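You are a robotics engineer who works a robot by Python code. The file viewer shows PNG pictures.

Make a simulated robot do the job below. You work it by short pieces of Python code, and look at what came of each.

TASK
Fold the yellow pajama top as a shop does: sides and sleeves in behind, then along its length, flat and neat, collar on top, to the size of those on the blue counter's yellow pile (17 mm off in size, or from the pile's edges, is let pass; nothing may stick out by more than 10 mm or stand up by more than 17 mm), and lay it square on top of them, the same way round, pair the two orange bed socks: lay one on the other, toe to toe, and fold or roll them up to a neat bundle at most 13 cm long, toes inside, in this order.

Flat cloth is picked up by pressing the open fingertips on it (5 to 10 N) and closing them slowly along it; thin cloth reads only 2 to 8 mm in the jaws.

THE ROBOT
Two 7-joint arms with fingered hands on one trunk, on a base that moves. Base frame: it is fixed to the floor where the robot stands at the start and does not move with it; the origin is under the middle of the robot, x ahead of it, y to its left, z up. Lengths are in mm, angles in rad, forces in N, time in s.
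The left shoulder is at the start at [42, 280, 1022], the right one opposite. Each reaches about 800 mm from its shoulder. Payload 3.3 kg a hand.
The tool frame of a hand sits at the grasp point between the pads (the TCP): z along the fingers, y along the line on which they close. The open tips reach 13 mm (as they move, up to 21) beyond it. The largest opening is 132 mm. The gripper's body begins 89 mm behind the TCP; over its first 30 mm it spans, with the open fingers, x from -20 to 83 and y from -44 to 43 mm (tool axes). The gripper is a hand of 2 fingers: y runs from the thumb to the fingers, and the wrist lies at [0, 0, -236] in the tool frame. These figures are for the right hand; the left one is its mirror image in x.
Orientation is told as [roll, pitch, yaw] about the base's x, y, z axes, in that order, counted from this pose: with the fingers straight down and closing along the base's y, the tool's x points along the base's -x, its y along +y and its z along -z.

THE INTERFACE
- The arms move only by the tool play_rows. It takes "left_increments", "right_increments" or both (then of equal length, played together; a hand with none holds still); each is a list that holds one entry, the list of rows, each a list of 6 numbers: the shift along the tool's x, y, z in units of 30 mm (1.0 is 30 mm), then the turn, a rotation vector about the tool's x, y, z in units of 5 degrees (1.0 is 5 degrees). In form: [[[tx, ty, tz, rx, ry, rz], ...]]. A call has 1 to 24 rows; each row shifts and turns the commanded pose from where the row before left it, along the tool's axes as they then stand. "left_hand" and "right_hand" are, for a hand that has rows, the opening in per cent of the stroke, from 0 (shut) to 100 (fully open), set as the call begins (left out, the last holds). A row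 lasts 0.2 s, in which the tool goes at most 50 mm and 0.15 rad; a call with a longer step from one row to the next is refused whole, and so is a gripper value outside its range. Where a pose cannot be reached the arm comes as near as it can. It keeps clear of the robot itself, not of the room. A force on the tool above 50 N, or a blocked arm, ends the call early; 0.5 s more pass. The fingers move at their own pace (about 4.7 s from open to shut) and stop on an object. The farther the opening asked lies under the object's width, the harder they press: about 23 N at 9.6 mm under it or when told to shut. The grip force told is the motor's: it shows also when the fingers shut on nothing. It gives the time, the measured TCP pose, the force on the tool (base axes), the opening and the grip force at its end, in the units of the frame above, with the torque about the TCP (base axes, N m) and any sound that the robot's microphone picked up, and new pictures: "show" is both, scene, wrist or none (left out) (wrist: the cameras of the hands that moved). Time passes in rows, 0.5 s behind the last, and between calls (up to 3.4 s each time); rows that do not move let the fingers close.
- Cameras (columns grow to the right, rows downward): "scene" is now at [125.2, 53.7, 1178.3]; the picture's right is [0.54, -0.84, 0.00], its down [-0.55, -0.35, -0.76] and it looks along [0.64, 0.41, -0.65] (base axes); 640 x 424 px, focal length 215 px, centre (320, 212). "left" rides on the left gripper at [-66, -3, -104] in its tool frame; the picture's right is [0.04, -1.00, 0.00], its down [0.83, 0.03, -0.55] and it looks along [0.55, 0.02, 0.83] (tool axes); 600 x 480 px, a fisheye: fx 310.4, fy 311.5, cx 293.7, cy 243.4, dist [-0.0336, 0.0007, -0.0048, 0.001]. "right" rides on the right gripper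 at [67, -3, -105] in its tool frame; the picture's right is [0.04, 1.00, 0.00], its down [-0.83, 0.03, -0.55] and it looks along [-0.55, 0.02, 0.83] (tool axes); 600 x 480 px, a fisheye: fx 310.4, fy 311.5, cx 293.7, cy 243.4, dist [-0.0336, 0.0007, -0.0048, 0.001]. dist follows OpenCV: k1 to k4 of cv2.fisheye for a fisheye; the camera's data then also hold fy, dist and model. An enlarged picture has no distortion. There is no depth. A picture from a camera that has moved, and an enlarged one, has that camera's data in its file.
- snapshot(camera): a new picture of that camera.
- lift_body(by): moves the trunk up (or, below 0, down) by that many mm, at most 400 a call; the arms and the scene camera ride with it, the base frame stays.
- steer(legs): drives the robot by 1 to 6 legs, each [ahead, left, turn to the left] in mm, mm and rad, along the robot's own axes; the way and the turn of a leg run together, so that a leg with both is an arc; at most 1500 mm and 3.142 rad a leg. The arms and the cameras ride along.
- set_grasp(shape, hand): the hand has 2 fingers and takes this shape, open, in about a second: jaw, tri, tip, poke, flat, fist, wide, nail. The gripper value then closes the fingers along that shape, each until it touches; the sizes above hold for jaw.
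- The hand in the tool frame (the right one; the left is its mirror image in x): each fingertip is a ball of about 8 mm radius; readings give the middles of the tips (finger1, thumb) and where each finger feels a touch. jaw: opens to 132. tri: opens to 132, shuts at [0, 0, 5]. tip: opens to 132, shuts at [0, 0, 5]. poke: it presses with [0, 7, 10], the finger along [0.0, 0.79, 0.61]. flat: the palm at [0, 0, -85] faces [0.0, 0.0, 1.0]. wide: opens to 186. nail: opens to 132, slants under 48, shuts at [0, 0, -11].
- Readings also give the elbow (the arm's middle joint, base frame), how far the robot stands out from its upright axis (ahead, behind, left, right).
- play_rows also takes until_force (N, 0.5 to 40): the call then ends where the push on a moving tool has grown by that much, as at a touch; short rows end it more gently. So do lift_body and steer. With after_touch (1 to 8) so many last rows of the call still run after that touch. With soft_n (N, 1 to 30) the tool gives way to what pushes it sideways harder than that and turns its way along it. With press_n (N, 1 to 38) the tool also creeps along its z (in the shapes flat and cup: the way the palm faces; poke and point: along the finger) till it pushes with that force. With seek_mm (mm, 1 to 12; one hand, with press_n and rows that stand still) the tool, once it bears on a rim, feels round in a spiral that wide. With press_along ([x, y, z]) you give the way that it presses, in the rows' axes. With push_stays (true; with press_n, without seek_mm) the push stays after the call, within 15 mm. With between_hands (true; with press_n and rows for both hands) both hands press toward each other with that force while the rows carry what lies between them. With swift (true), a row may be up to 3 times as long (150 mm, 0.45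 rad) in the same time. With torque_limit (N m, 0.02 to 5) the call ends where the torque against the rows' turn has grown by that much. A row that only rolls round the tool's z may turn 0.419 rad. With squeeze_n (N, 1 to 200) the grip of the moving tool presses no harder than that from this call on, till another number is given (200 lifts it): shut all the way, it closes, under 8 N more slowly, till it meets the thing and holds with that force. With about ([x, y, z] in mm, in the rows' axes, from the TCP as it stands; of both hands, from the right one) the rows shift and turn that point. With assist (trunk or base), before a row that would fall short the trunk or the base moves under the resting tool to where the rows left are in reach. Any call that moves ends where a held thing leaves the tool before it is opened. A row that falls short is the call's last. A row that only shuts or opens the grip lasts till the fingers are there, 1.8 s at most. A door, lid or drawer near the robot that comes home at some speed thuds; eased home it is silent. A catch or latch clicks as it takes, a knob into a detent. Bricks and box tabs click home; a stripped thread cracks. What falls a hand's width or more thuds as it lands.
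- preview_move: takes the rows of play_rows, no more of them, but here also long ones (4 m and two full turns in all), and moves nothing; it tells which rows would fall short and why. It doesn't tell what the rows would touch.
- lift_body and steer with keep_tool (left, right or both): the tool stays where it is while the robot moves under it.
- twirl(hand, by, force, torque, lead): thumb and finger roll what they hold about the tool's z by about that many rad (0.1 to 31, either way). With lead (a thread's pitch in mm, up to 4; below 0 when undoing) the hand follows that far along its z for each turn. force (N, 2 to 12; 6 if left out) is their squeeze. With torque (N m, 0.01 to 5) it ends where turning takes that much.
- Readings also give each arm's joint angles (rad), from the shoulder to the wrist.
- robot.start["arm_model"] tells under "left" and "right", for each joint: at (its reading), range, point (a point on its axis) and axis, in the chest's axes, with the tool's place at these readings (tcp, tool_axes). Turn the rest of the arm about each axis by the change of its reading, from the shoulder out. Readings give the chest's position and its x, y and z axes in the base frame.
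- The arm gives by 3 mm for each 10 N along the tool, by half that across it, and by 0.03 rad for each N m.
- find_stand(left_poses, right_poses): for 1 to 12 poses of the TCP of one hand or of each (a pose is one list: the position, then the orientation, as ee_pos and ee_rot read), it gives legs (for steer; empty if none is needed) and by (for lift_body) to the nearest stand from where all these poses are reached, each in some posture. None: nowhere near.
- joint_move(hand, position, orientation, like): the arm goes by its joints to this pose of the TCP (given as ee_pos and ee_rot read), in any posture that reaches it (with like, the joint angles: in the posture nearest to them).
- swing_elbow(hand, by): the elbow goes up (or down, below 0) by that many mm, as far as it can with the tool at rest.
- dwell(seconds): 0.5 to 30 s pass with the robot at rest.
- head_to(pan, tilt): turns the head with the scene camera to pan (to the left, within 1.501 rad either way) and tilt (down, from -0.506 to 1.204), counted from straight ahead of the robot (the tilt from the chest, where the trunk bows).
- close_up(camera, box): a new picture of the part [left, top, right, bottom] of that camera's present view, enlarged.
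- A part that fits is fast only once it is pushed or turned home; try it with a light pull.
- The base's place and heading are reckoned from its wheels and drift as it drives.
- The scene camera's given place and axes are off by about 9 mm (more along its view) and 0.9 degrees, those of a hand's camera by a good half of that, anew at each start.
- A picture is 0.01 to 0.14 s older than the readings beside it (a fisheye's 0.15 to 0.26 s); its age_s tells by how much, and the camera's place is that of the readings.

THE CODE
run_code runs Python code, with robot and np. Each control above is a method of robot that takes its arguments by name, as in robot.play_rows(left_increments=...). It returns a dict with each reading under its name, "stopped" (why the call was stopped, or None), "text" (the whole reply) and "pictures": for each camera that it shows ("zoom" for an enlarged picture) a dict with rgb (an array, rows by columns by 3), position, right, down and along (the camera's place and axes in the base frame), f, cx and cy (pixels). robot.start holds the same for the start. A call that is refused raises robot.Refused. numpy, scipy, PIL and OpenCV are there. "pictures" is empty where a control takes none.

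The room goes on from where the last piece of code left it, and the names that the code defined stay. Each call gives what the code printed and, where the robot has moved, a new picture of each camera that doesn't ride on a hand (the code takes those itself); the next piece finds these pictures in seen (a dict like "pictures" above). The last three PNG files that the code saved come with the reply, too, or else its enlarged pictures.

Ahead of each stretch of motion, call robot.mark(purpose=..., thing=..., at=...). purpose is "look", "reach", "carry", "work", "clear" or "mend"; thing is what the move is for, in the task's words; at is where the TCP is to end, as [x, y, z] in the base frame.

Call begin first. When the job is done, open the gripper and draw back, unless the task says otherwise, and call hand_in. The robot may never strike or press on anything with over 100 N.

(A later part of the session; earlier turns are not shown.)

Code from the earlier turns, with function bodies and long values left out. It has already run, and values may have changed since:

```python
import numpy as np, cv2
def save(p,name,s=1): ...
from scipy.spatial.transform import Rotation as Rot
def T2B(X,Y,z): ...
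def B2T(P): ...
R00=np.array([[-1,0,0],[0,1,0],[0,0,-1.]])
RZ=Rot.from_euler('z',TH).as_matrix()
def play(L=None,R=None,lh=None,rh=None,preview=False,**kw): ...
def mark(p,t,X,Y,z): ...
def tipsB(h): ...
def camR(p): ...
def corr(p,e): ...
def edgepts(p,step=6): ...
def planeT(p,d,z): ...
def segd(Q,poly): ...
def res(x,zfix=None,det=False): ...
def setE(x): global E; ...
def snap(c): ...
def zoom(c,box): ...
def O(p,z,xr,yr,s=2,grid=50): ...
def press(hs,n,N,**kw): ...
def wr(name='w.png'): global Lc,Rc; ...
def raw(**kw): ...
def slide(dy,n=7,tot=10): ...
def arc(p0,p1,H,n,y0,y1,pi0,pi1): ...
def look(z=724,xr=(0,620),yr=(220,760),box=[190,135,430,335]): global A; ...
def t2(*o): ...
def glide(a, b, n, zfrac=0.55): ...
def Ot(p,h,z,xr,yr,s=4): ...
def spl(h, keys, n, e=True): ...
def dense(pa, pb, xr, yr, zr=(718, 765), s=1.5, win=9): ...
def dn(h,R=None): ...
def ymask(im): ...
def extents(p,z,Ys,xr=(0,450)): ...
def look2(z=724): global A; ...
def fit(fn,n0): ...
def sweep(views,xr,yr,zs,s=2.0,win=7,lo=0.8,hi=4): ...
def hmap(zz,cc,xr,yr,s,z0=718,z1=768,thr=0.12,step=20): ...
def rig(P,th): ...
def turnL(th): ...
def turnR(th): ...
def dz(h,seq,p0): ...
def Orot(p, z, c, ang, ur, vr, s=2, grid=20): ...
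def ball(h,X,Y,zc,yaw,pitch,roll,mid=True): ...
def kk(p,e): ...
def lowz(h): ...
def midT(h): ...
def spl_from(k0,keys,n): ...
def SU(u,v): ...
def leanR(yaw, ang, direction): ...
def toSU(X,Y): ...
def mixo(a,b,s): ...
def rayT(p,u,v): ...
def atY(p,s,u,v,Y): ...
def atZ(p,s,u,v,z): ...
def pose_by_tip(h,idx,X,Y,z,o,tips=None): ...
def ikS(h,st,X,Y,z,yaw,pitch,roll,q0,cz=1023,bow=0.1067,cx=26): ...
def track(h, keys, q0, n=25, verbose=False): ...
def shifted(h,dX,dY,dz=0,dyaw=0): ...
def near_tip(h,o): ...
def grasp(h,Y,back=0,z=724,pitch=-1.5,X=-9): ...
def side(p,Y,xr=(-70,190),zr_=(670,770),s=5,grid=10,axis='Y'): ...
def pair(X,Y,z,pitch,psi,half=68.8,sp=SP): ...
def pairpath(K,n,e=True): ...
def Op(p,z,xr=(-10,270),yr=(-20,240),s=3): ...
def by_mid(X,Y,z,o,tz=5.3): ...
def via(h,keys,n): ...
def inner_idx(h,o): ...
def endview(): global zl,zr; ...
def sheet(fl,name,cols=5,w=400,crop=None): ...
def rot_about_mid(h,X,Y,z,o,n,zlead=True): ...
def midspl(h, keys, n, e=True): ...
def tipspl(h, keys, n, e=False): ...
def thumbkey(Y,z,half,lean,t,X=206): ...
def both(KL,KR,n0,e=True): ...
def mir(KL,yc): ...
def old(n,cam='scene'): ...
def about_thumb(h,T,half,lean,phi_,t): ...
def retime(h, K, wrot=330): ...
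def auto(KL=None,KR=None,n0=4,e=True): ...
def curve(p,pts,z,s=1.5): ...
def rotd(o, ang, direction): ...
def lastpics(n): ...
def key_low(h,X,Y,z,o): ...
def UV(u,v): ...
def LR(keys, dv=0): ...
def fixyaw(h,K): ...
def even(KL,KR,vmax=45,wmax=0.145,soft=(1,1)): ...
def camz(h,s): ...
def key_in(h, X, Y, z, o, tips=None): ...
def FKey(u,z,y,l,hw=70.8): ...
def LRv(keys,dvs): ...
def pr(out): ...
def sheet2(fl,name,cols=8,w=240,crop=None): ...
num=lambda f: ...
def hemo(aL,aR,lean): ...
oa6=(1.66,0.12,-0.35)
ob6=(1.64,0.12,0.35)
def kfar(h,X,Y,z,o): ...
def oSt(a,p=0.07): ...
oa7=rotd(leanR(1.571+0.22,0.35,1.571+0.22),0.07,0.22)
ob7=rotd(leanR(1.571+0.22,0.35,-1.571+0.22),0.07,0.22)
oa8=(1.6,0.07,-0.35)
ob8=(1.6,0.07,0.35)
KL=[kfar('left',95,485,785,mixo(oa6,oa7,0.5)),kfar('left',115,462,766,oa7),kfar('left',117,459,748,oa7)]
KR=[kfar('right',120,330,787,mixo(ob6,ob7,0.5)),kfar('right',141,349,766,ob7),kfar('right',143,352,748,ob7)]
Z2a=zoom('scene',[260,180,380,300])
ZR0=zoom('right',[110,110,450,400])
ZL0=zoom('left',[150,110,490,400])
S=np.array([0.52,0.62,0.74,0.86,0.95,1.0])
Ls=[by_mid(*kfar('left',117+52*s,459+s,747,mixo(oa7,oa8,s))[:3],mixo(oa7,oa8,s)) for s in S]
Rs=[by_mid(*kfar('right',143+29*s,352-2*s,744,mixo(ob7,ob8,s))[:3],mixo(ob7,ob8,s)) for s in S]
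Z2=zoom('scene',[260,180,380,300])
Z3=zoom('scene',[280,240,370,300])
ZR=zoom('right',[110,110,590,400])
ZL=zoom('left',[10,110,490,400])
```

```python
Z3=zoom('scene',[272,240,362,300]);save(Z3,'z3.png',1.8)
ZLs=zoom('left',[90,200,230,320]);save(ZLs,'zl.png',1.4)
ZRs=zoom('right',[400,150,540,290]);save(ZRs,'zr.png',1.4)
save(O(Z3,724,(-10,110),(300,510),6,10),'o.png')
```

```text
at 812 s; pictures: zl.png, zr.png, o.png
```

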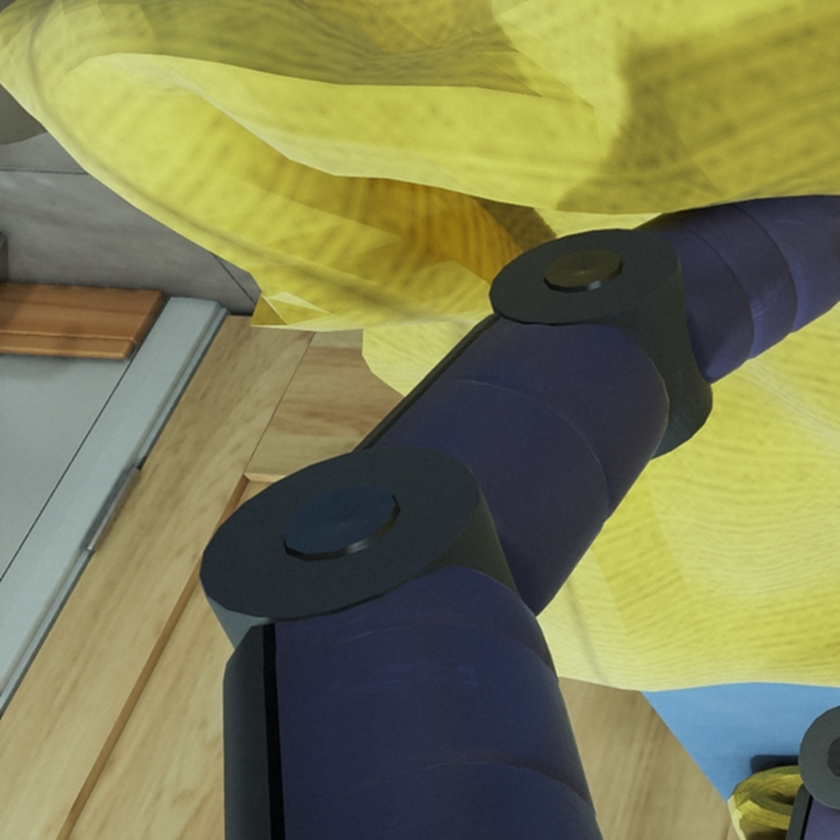

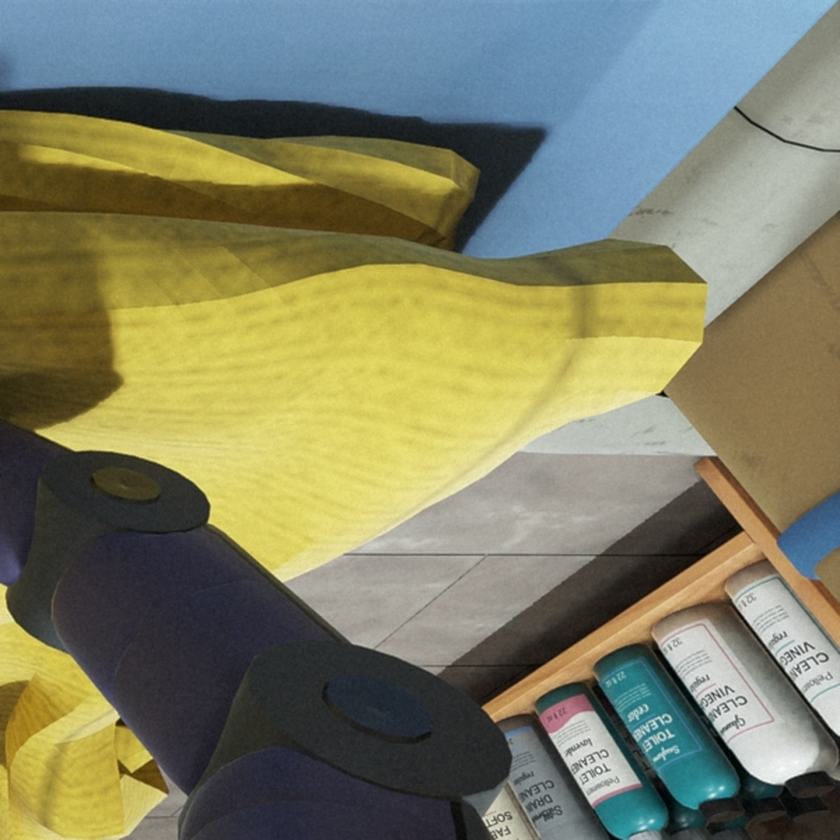

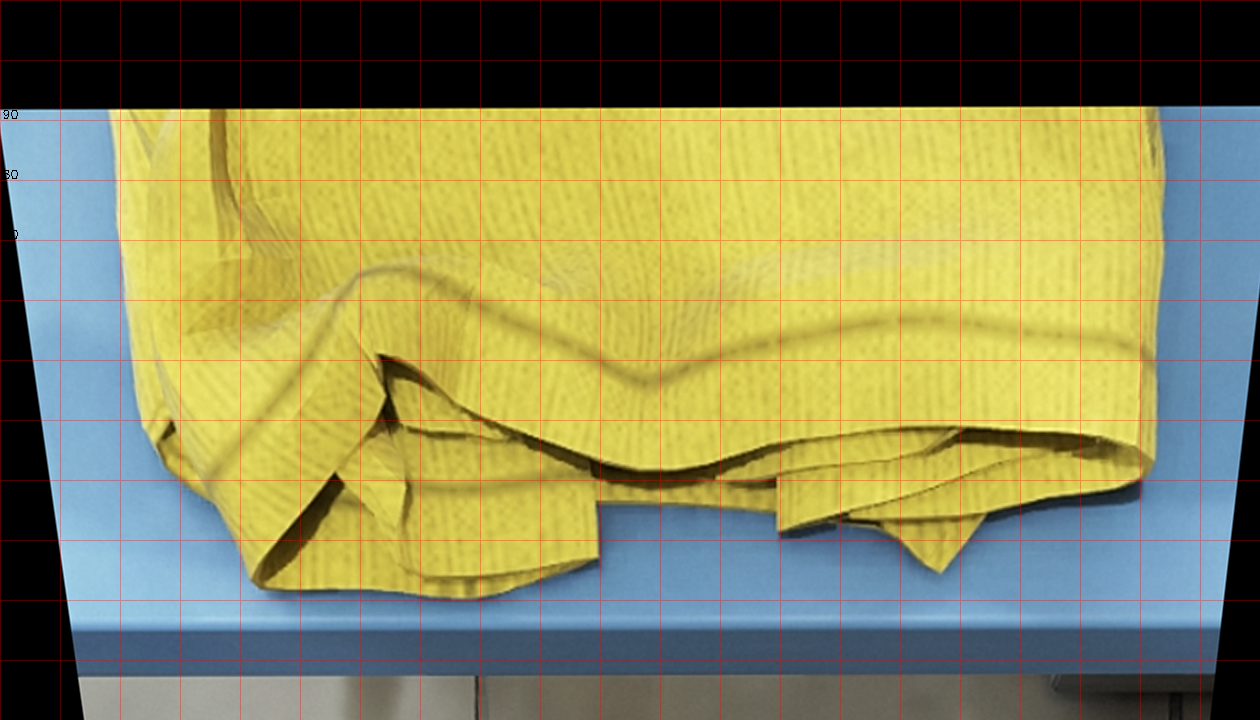

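```python
print('R shoulder',atZ(ZRs,1.4,475,175,724),atZ(ZRs,1.4,475,175,728),'hem corner',t2((ZRs,1.4,706,300),(O and Z3,1.8,1068,295)) if False else '')
def twoball(near,far,lean):
    # pose whose finger (+y) ball is at 'near' and thumb ball at 'far' (table coords); lean>0 puts the wrist toward +Y
    n=T2B(*near);f=T2B(*far);y=(n-f)/np.linalg.norm(n-f)
    z0=RZ@np.array([0,-np.sin(lean),-np.cos(lean)]);z=z0-y*(z0@y);z/=np.linalg.norm(z);R=np.column_stack([np.cross(y,z),y,z])
    return (n+f)/2-R@np.array([0,0,5.3]),R
def tokey(PR):
    P,R=PR;e=Rot.from_matrix(RZ.T@R@R00.T).as_euler('zxy');return (*B2T(P+R@np.array([0,0,5.3])),float(e[0]),float(e[2]),float(e[1]))
AL,AR=np.array([42,486.5,731.]),np.array([19,353.5,730.5]);BL,BR=np.array([145,474,747.]),np.array([123,350,743.5])
up=lambda p,d:p+np.array([0,0,d])
kL=tokey(twoball(up(AL,7),up(BL,7),0.35));kR=tokey(twoball(up(AR,7),up(BR,7),-0.35));print(np.round(kL,2),np.round(kR,2))
mark('reach','yellow pajama top, collar',*kL[:3])
KL=[(133,461,765,*oa8),(110,472,772,*mixo(oa8,kL[3:],0.6)),(kL[0],kL[1],kL[2]+12,*kL[3:]),kL]
KR=[(136,349,762,*ob8),(100,350,772,*mixo(ob8,kR[3:],0.6)),(kR[0],kR[1],kR[2]+12,*kR[3:]),kR]
Ls,Rs=even(KL,KR,vmax=13)
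print(len(Ls));r=play(Ls,Rs,lh=67,rh=67)
for h in('left','right'):print([B2T(t).round(1) for t in tipsB(h)])
Z3=zoom('scene',[265,215,375,300]);save(Z3,'z3.png',1.8)
ZR=zoom('right',[100,80,500,400]);ZL=zoom('left',[100,80,500,400]);save(np.hstack([ZL['rgb'],ZR['rgb']]),'w.png',1.4)
```

```text
R shoulder [ 38.7 324.1 724. ] [ 42.8 321.4 728. ] hem corner 
[ 9.3500e+01  4.8025e+02  7.4600e+02  1.4400e+00 -1.1000e-01 -3.7000e-01] [ 7.1000e+01  3.5175e+02  7.4400e+02  1.5400e+00 -1.4000e-01  3.5000e-01]
10
left T [ 92.5 482.1 749.9] yaw,roll,pitch [ 1.44  -0.367 -0.108] F [-0.1, 0.0, 0.2] open 86.1 grip 0.0 tips [[-0.4, 51.7, 5.9], [0.0, -53.1, 5.4]] q [2.016, 0.389, -2.016, 1.932, -0.798, 0.096, -0.164]
right T [ 69.8 350.4 749.6] yaw,roll,pitch [ 1.533  0.347 -0.132] F [-0.8, -0.4, 0.5] open 86.4 grip 0.0 tips [[-0.1, 51.3, 6.4], [0.5, -53.0, 5.3]] q [1.925, 0.339, -1.847, 1.997, -0.965, -0.024, 0.11]
t 814.9 stopped None base [-3.12687e+02  4.04654e+02  3.37000e-01] chest [-285.  403. 1025.]
["left joints allow a turn about the tool's z of: [2.967, -3.316]", "right joints allow a turn about the tool's z of: [2.967, -3.316]"]
[array([ 42.5, 486.7, 736.3]), array([145.1, 473.7, 753. ])]
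[array([ 19.7, 354.5, 737.6]), array([123. , 349.9, 750.8])]
at 815 s; pictures: scene, z3.png, w.png
```

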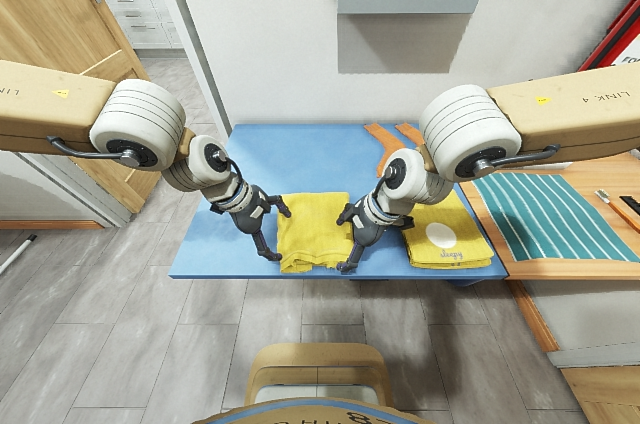

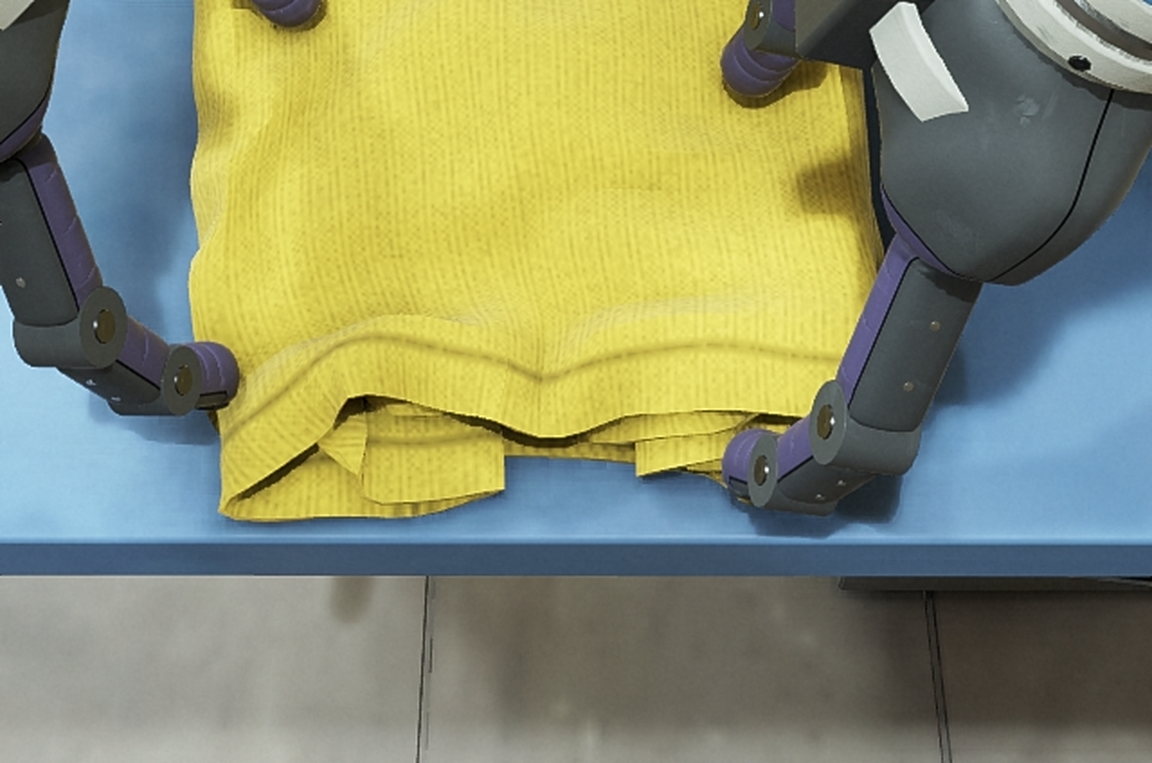

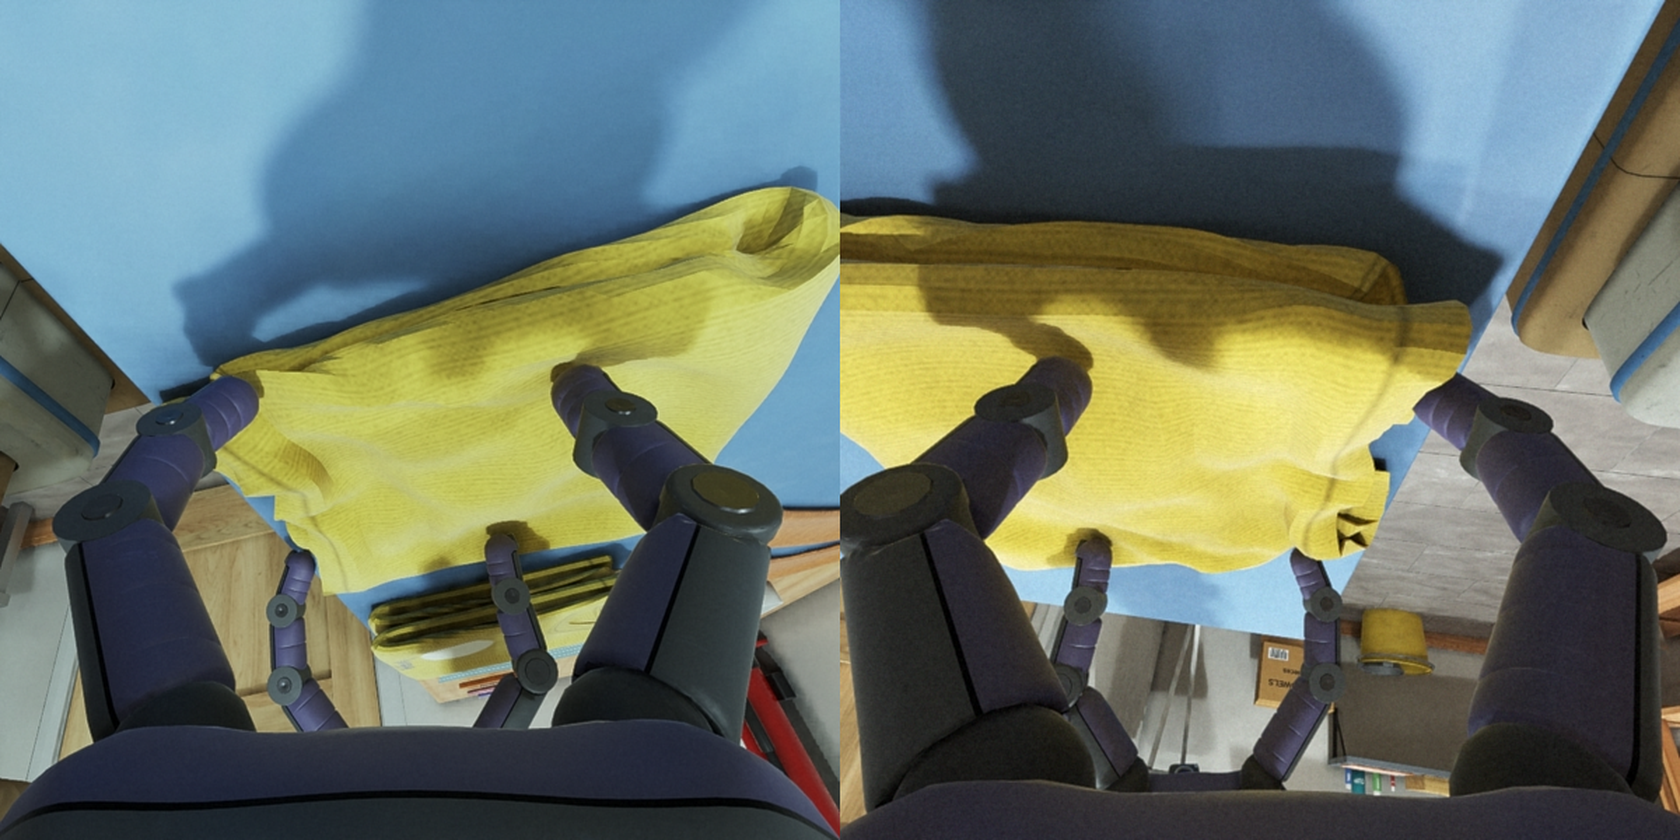

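```python
ZLs=zoom('left',[140,190,270,300]);ZRs=zoom('right',[340,160,470,280]);save(np.hstack([ZLs['rgb'],ZRs['rgb']]),'w.png',1.3)
a=zoom('scene',[268,243,308,281]);b=zoom('scene',[325,243,365,281]);save(np.hstack([a['rgb'],b['rgb']]),'z3.png',1.3)
save(O(Z3,724,(-10,110),(300,510),6,10),'o.png')
```

```text
at 815 s; pictures: w.png, z3.png, o.png
```

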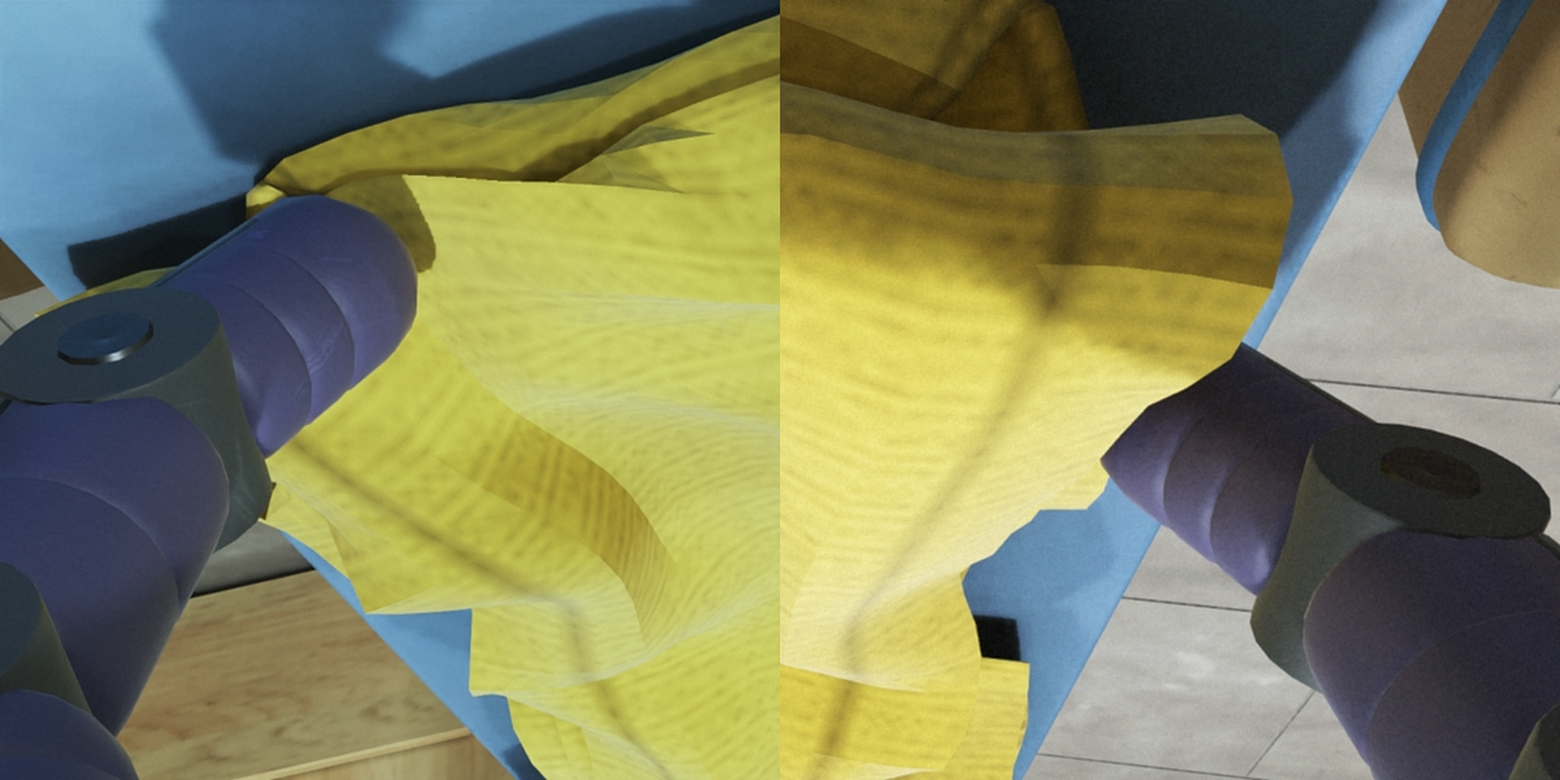

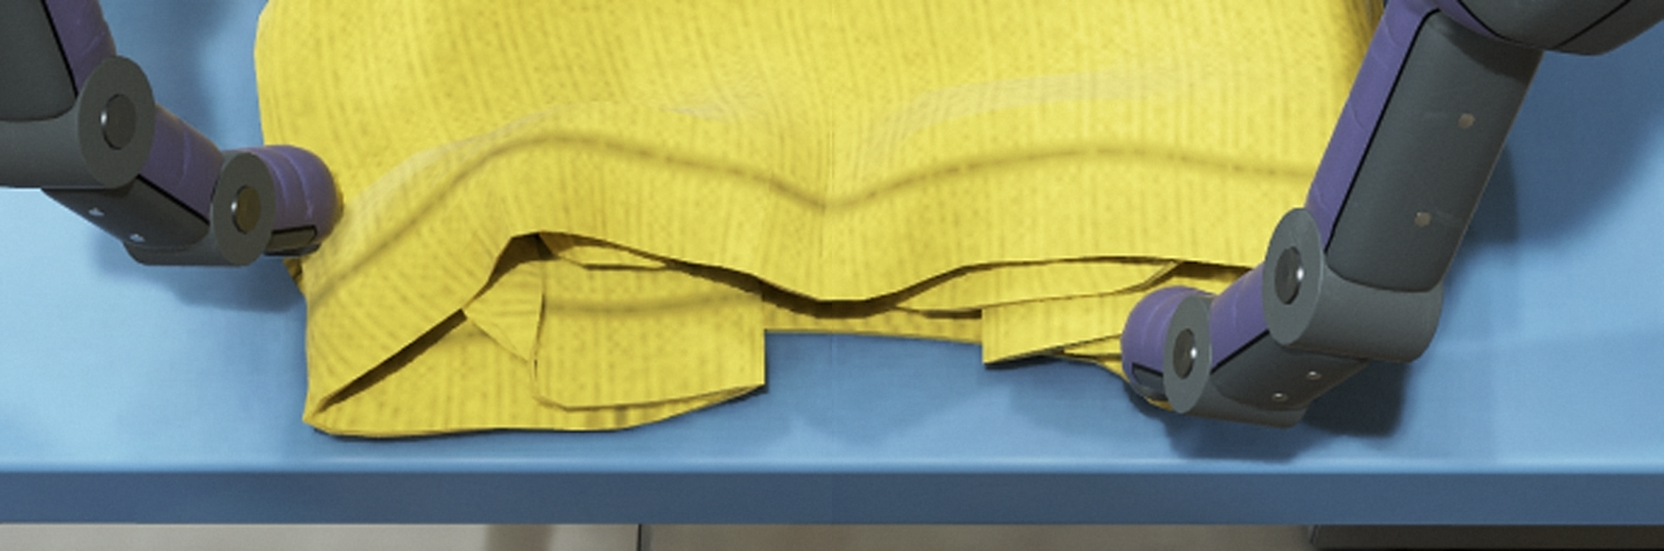

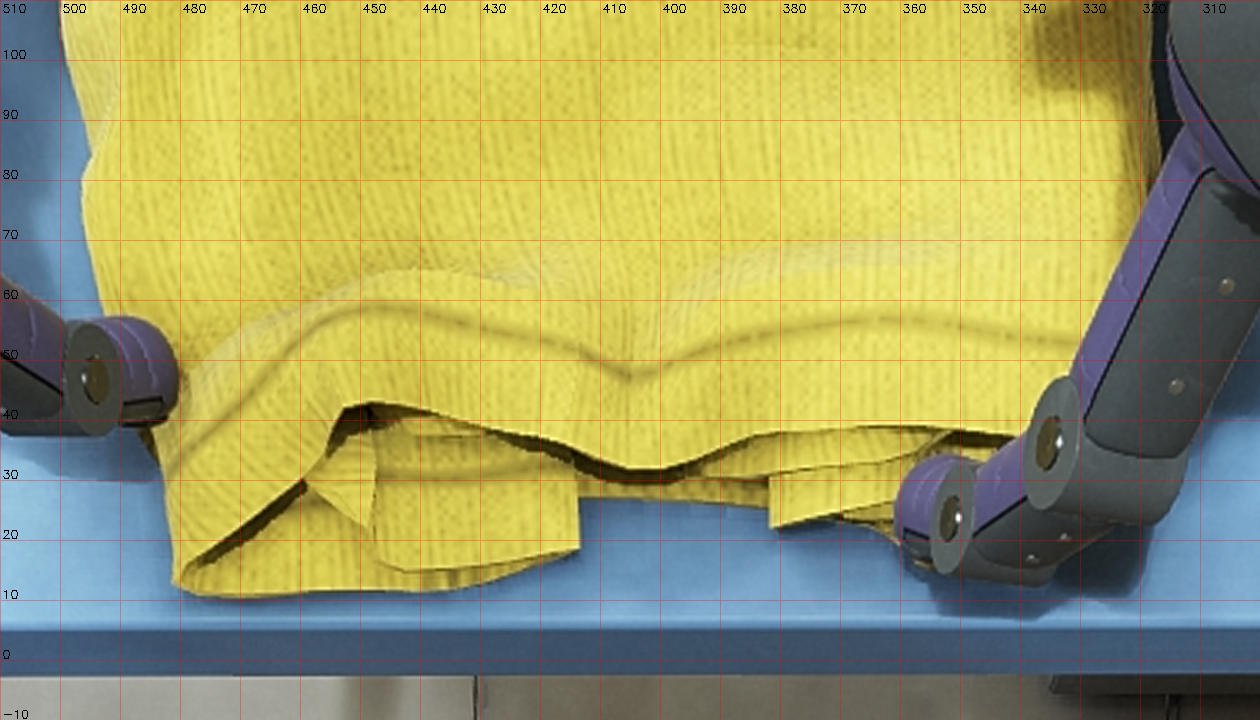

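```python
mark('work','yellow pajama top, top layer',118,480,748)
AR=np.array([18.5,353.5,730.5])
r=play([twoball([42.5,486,737.5],[145,475,750],0.35),twoball([42.5,485,738],[145,476,747],0.35)],[twoball(up(AR,4),[122.5,350,743],-0.35),twoball(up(AR,1.5),[122.5,350,737.5],-0.35)])
r=press(['right'],3,4)
Ls=[twoball([42.5+d,485+0.06*d,738.5+0.06*d],[145+d,476+0.06*d,746.5],0.35) for d in(3,9,16,23,28)]
r=play(Ls,None)
for h in('left','right'):print([B2T(t).round(1) for t in tipsB(h)])
Z3=zoom('scene',[265,185,375,300]);save(O(Z3,730,(-10,260),(290,530),4,10),'o.png')
ZR=zoom('right',[100,80,500,400]);ZL=zoom('left',[100,80,500,400]);save(np.hstack([ZL['rgb'],ZR['rgb']]),'w.png',1.4)
```

```text
left T [ 93.  482.7 747.8] yaw,roll,pitch [ 1.478 -0.355 -0.055] F [0.0, 0.0, 0.6] open 86.1 grip 0.0 tips [[-0.4, 51.7, 5.9], [0.0, -53.1, 5.4]] q [2.005, 0.372, -2.011, 1.869, -0.817, 0.173, -0.14]
right T [ 70.6 349.7 739.7] yaw,roll,pitch [ 1.535  0.354 -0.067] F [-0.8, -0.2, 1.2] open 86.4 grip 0.1 tips [[-0.1, 51.3, 6.4], [0.5, -53.0, 5.3]] q [1.89, 0.342, -1.854, 1.929, -0.949, 0.042, 0.059]
t 815.7 stopped None base [-3.12687e+02  4.04654e+02  3.37000e-01] chest [-285.  403. 1025.]
["left joints allow a turn about the tool's z of: [2.967, -3.316]", "right joints allow a turn about the tool's z of: [2.967, -3.316]"]
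left T [ 93.2 482.7 747.8] yaw,roll,pitch [ 1.477 -0.355 -0.056] F [0.0, 0.0, 0.6] open 86.1 grip 0.1 tips [[-0.4, 51.7, 5.9], [0.0, -53.1, 5.4]] q [2.005, 0.372, -2.011, 1.869, -0.817, 0.171, -0.14]
right T [ 70.8 350.7 738.2] yaw,roll,pitch [ 1.532  0.354 -0.069] F [-0.5, -1.1, 2.4] open 86.4 grip 0.0 tips [[-0.1, 52.2, 4.4], [0.5, -53.0, 5.3]] q [1.887, 0.339, -1.855, 1.925, -0.948, 0.038, 0.059]
t 816.8 stopped None base [-3.12687e+02  4.04654e+02  3.37000e-01] chest [-285.  403. 1025.]
["right joints allow a turn about the tool's z of: [2.967, -3.316]"]
left T [121.8 483.7 748. ] yaw,roll,pitch [ 1.478 -0.356 -0.03 ] F [-0.3, -0.4, 0.4] open 86.4 grip 0.1 tips [[-0.4, 51.7, 5.9], [0.0, -53.1, 5.4]] q [1.99, 0.335, -2.025, 1.7, -0.82, 0.283, -0.23]
right T [ 70.7 350.4 738.6] yaw,roll,pitch [ 1.532  0.354 -0.069] F [-0.8, -0.4, 1.5] open 89.4 grip 0.1 tips [[-0.3, 51.1, 5.8], [0.5, -53.0, 5.3]] q [1.888, 0.34, -1.854, 1.927, -0.949, 0.037, 0.059]
t 818.3 stopped None base [-3.12687e+02  4.04654e+02  3.37000e-01] chest [-285.  403. 1025.]
["left joints allow a turn about the tool's z of: [2.967, -3.491]"]
[array([ 70.6, 486.5, 739.1]), array([174.8, 477.2, 746.2])]
[array([ 20.1, 354.6, 730.5]), array([124. , 349.9, 736.4])]
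at 819 s; pictures: scene, o.png, w.png
```

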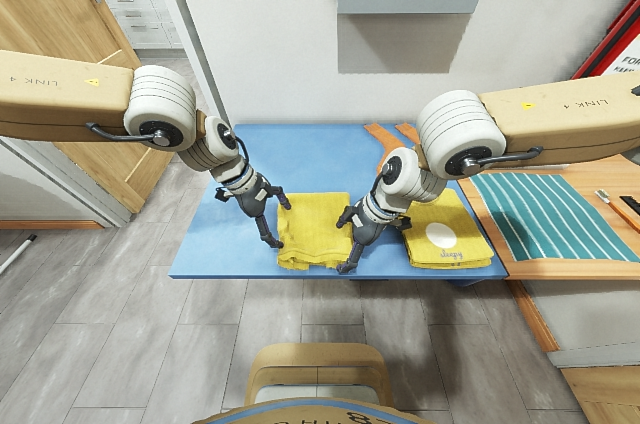

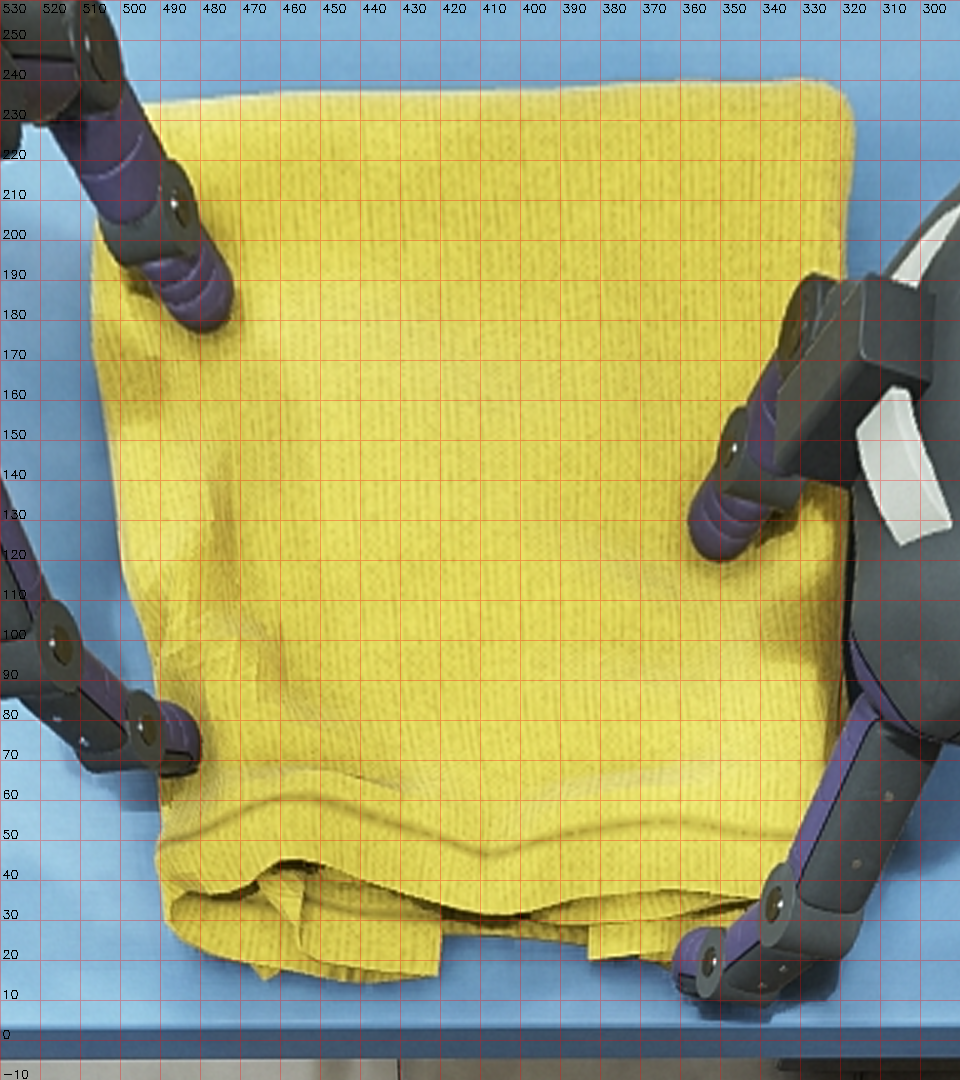

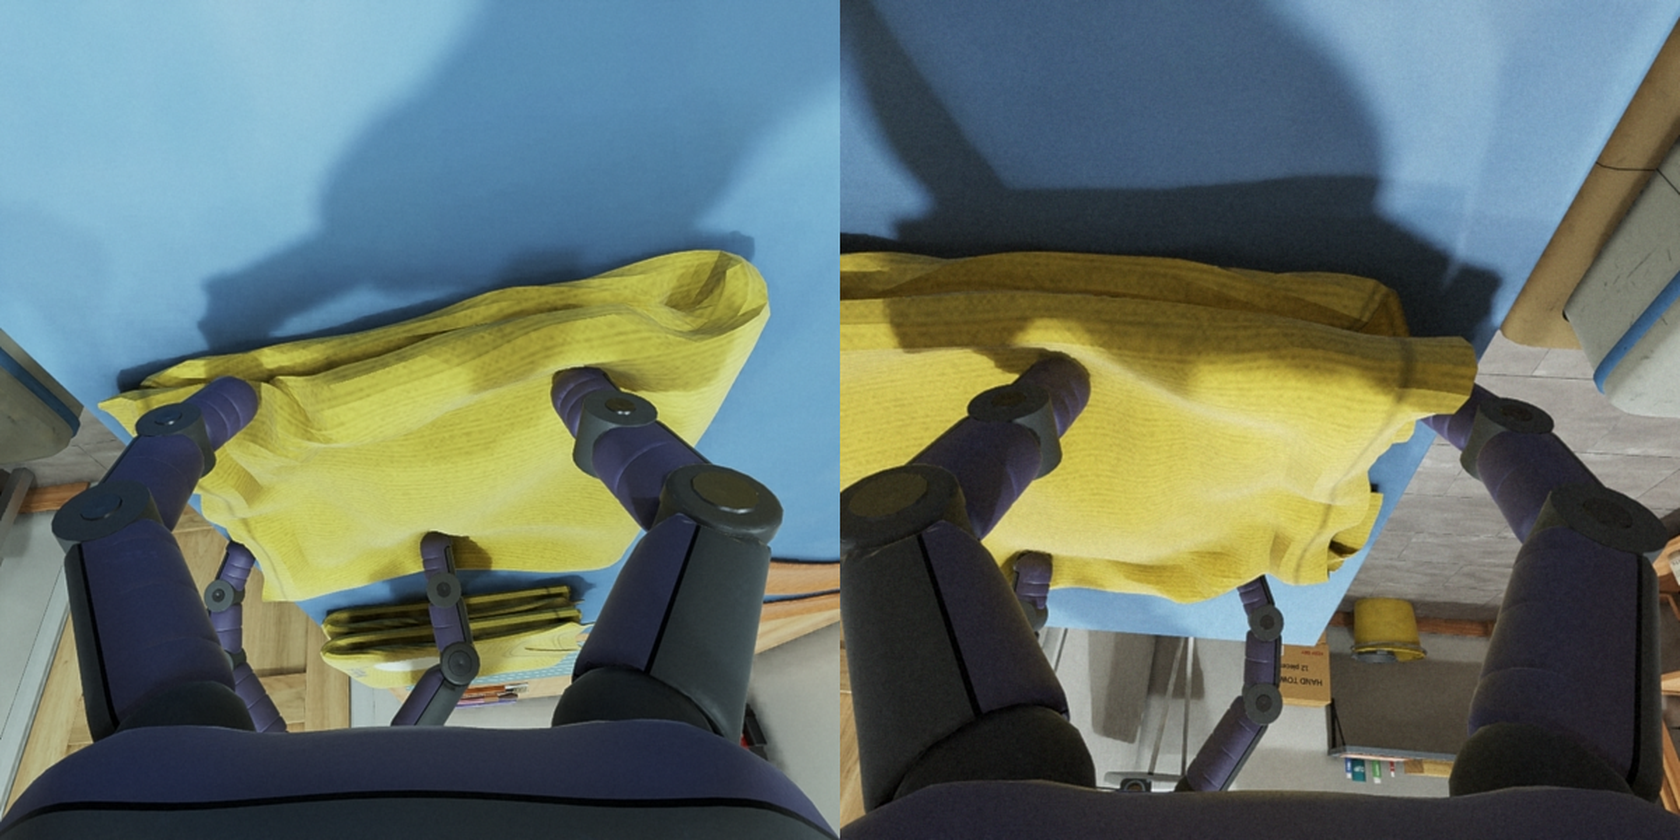

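```python
def farpt(near,ang,d,z):
    dz=z-near[2];h=np.sqrt(d*d-dz*dz);return np.array([near[0]+h*np.cos(ang),near[1]+h*np.sin(ang),z])
kk=lambda near,ang,z,lean,d=104.5:tokey(twoball(np.array(near,float),farpt(near,ang,d,z),lean))
KL=[kk((69,486,757),-0.08,764,0.36),kk((35,450,768),0.15,776,0.42),kk((8,408,752),0.33,766,0.45),kk((9,402,734),0.36,758,0.45),kk((22,402,731.5),0.36,755,0.45),kk((33,402,731.5),0.36,752,0.45)]
AR=np.array([19.5,354,730.2])
KR=[kk(AR,-0.04,z,-l) for z,l in[(739,0.37),(741,0.4),(742,0.42),(742,0.42),(742,0.42),(742,0.42)]]
Ls,Rs=even(KL,KR,vmax=14)
print(len(Ls));r=play(Ls,Rs,preview=True)
if 'every row is in reach' in r['text']:
    mark('reach','yellow pajama top, collar',*KL[-1][:3])
    r=play(Ls,Rs)
    for h in('left','right'):print([B2T(t).round(1) for t in tipsB(h)])
    Z3=zoom('scene',[265,185,375,300]);save(O(Z3,730,(-10,260),(290,530),4,10),'o.png')
    ZR=zoom('right',[250,120,500,350]);ZL=zoom('left',[100,120,350,350]);save(np.hstack([ZL['rgb'],ZR['rgb']]),'w.png',1.4)
```

```text
12
every row is in reach
left fingertips at the last pose, as now bent (base frame): [[314.0, 419.0, 731.0], [393.0, 485.0, 753.0]]
right fingertips at the last pose, as now bent (base frame): [[317.0, 368.0, 729.0], [416.0, 398.0, 742.0]]
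left T [ 79.7 422.1 747.1] yaw,roll,pitch [ 1.947 -0.349 -0.346] F [-0.1, -0.1, 0.2] open 86.4 grip 0.1 tips [[-0.4, 51.7, 5.9], [0.0, -53.1, 5.4]] q [1.97, 0.171, -1.934, 2.053, -0.909, -0.3, 0.569]
right T [ 70.4 349.3 740.7] yaw,roll,pitch [ 1.528  0.415 -0.129] F [-0.8, -0.7, 2.0] open 89.1 grip 0.0 tips [[0.5, 51.7, 5.1], [0.5, -53.0, 5.3]] q [1.866, 0.407, -1.85, 2.011, -0.899, -0.061, 0.038]
t 821.5 stopped None base [-3.12687e+02  4.04654e+02  3.37000e-01] chest [-285.  403. 1026.]
["left joints allow a turn about the tool's z of: [3.665, -2.443]", "right joints allow a turn about the tool's z of: [2.967, -3.142]"]
[array([ 34.1, 402.6, 731.5]), array([130.2, 438.5, 752.8])]
[array([ 19.7, 352.9, 730.1]), array([123.7, 348.9, 741.6])]
at 821 s; pictures: scene, o.png, w.png
```

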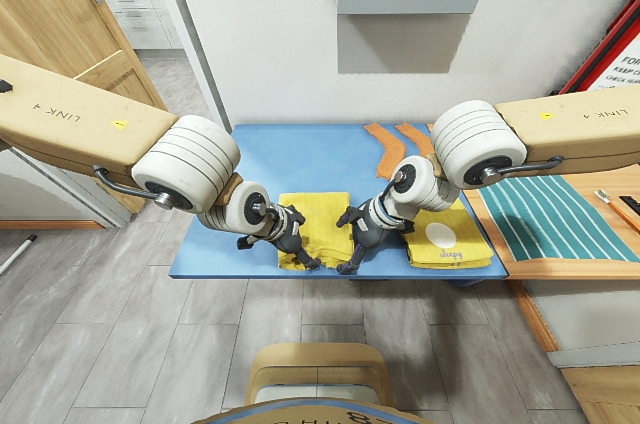

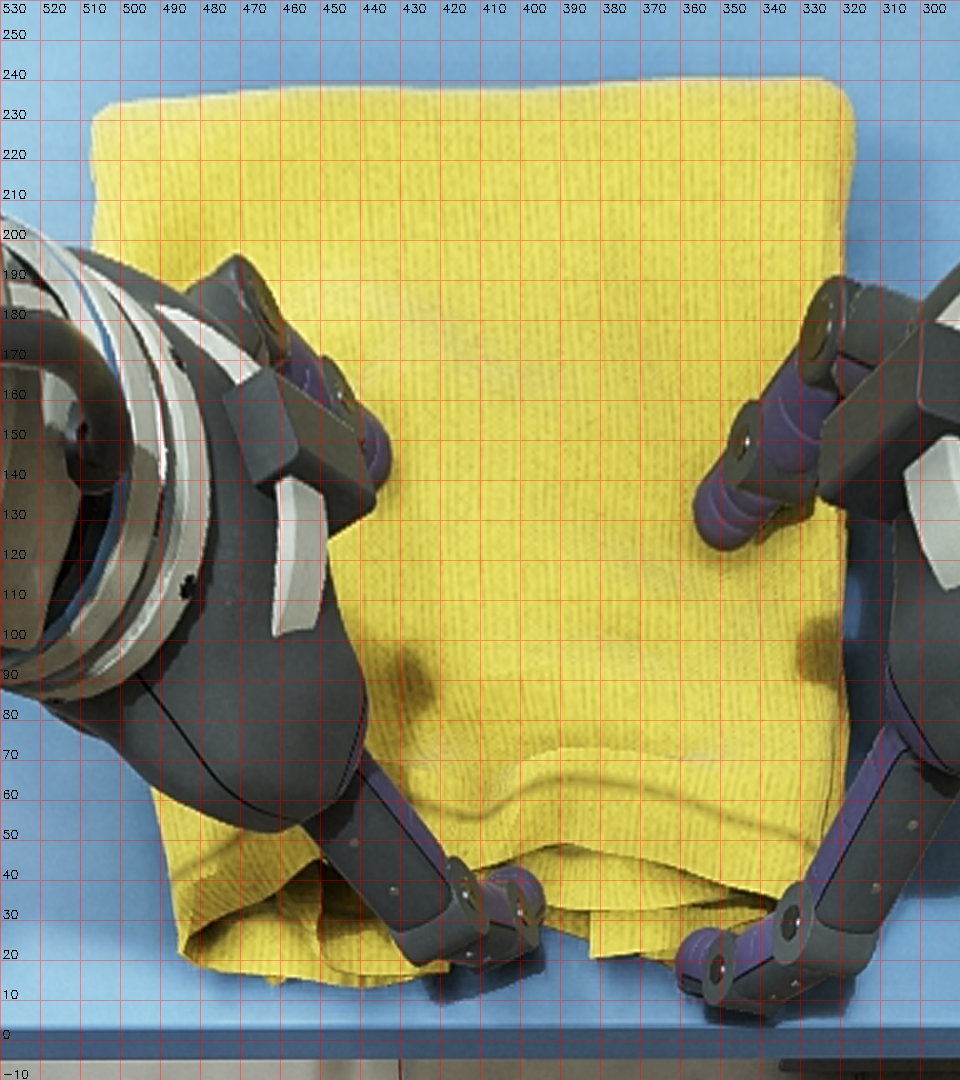

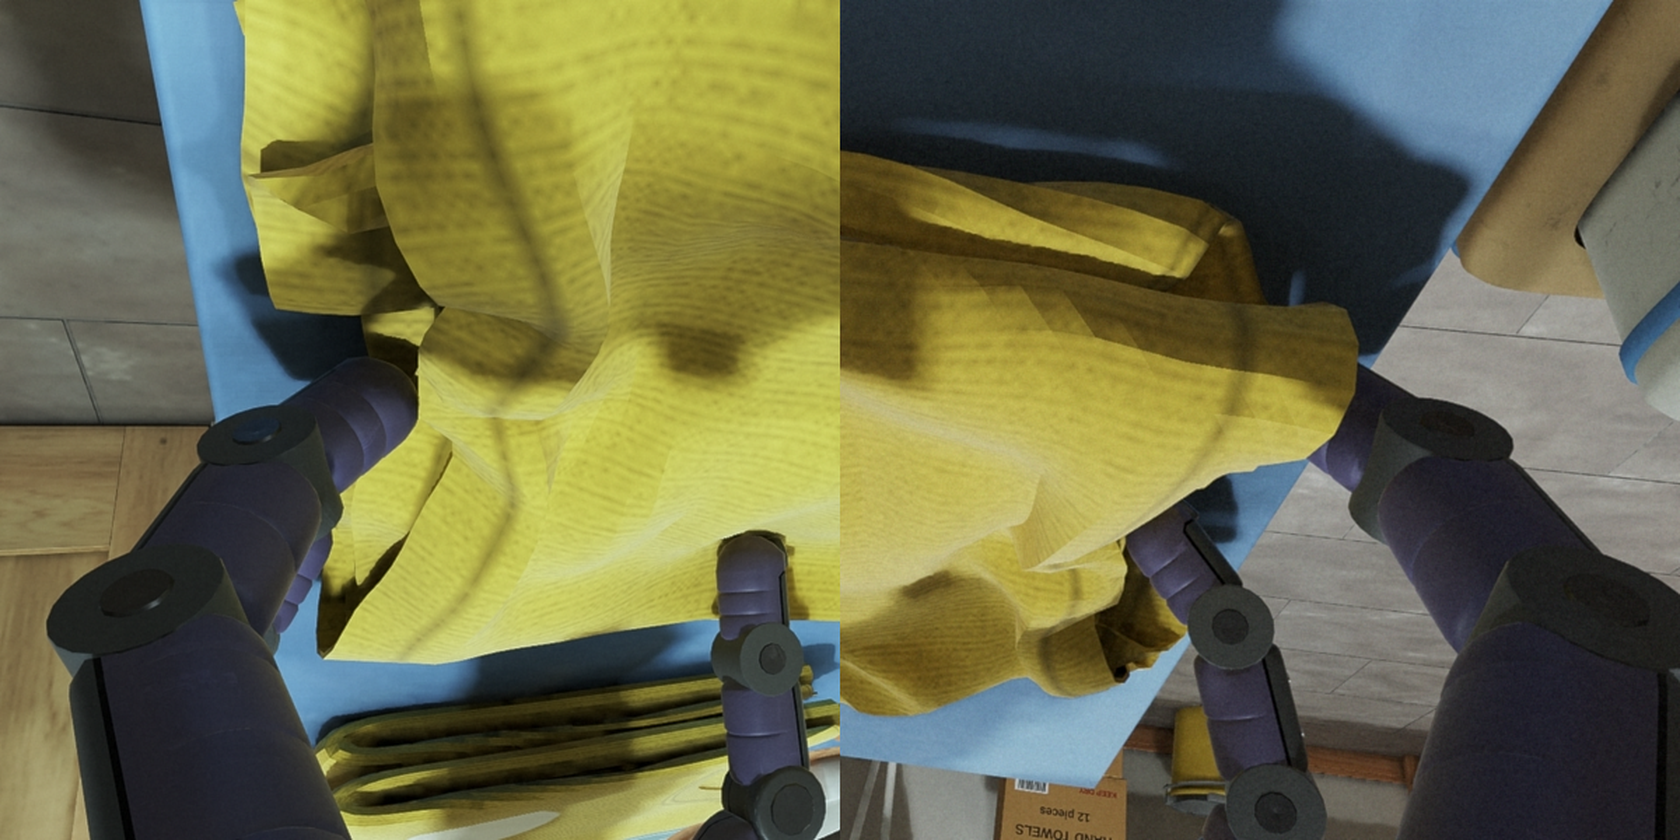

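```python
AL=np.array([33.5,402.5,729.6]);AR=np.array([19.5,353.5,729.6])
mark('work','yellow pajama top, top layer',92,430,742)
tb=lambda near,ang,z,lean,d=104.5:twoball(np.array(near,float),farpt(near,ang,d,z),lean)
Ls=[tb(up(AL,1.2),0.42,754,0.45),tb(up(AL,0.8),0.5,753,0.45),tb(up(AL,0.4),0.55,747,0.45),tb(AL,0.55,742,0.45)]
Rs=[tb(up(AR,d),-0.04,741.5,-0.42) for d in(0.4,0.3,0.1,0)]
r=play(Ls,Rs)
D=np.array([108,114,120,125,128,128.])
Ls=[tb(AL,np.arcsin(54.3/d),742,0.45,d) for d in D];Rs=[tb(AR,-0.04,741.5,-0.42,d) for d in D]
r=play(Ls,Rs,lh=84,rh=84)
for h in('left','right'):print([B2T(t).round(1) for t in tipsB(h)])
Z3=zoom('scene',[265,180,375,300]);save(O(Z3,730,(-10,270),(290,530),4,10),'o.png')
ZR=zoom('right',[60,80,540,400]);ZL=zoom('left',[60,80,540,400]);save(np.hstack([ZL['rgb'],ZR['rgb']]),'w.png',1.5)
```

```text
left T [ 76.3 431.1 741.1] yaw,roll,pitch [ 2.146 -0.276 -0.319] F [0.2, 0.0, 0.6] open 87.3 grip 0.2 tips [[0.0, 53.1, 5.1], [0.0, -53.1, 5.4]] q [1.967, 0.134, -1.913, 2.025, -0.995, -0.248, 0.81]
right T [ 70.4 349.2 740.7] yaw,roll,pitch [ 1.529  0.415 -0.127] F [-1.0, -0.3, 2.2] open 89.1 grip 0.0 tips [[0.5, 51.7, 5.1], [0.5, -53.0, 5.3]] q [1.866, 0.407, -1.85, 2.011, -0.899, -0.061, 0.038]
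t 822.9 stopped None base [-3.12687e+02  4.04654e+02  3.37000e-01] chest [-285.  402. 1026.]
["left joints allow a turn about the tool's z of: [4.014, -2.269]", "right joints allow a turn about the tool's z of: [2.967, -3.142]"]
left T [ 89.4 431.  740.3] yaw,roll,pitch [ 2.031 -0.346 -0.265] F [0.1, 0.6, 1.8] open 66.0 grip 5.6 tips [[0.3, 34.7, 7.9], [0.8, -41.0, 5.9]] q [1.943, 0.216, -1.941, 1.96, -0.876, -0.176, 0.55]
right T [ 82.2 349.  741.5] yaw,roll,pitch [ 1.528  0.427 -0.11 ] F [-2.4, -0.6, 5.2] open 96.3 grip 4.8 tips [[-0.2, 46.8, 7.5], [0.3, -46.4, 5.3]] q [1.854, 0.412, -1.852, 1.941, -0.887, -0.01, -0.016]
t 824.5 stopped None base [-3.12687e+02  4.04654e+02  3.37000e-01] chest [-286.  403. 1028.]
["left joints allow a turn about the tool's z of: [3.665, -2.618]", "right joints allow a turn about the tool's z of: [3.142, -3.142]"]
[array([ 60.1, 413.6, 730.2]), array([128.2, 445.4, 738.9])]
[array([ 36.4, 354.1, 730.5]), array([128.9, 349.2, 740.8])]
at 825 s; pictures: scene, o.png, w.png
```

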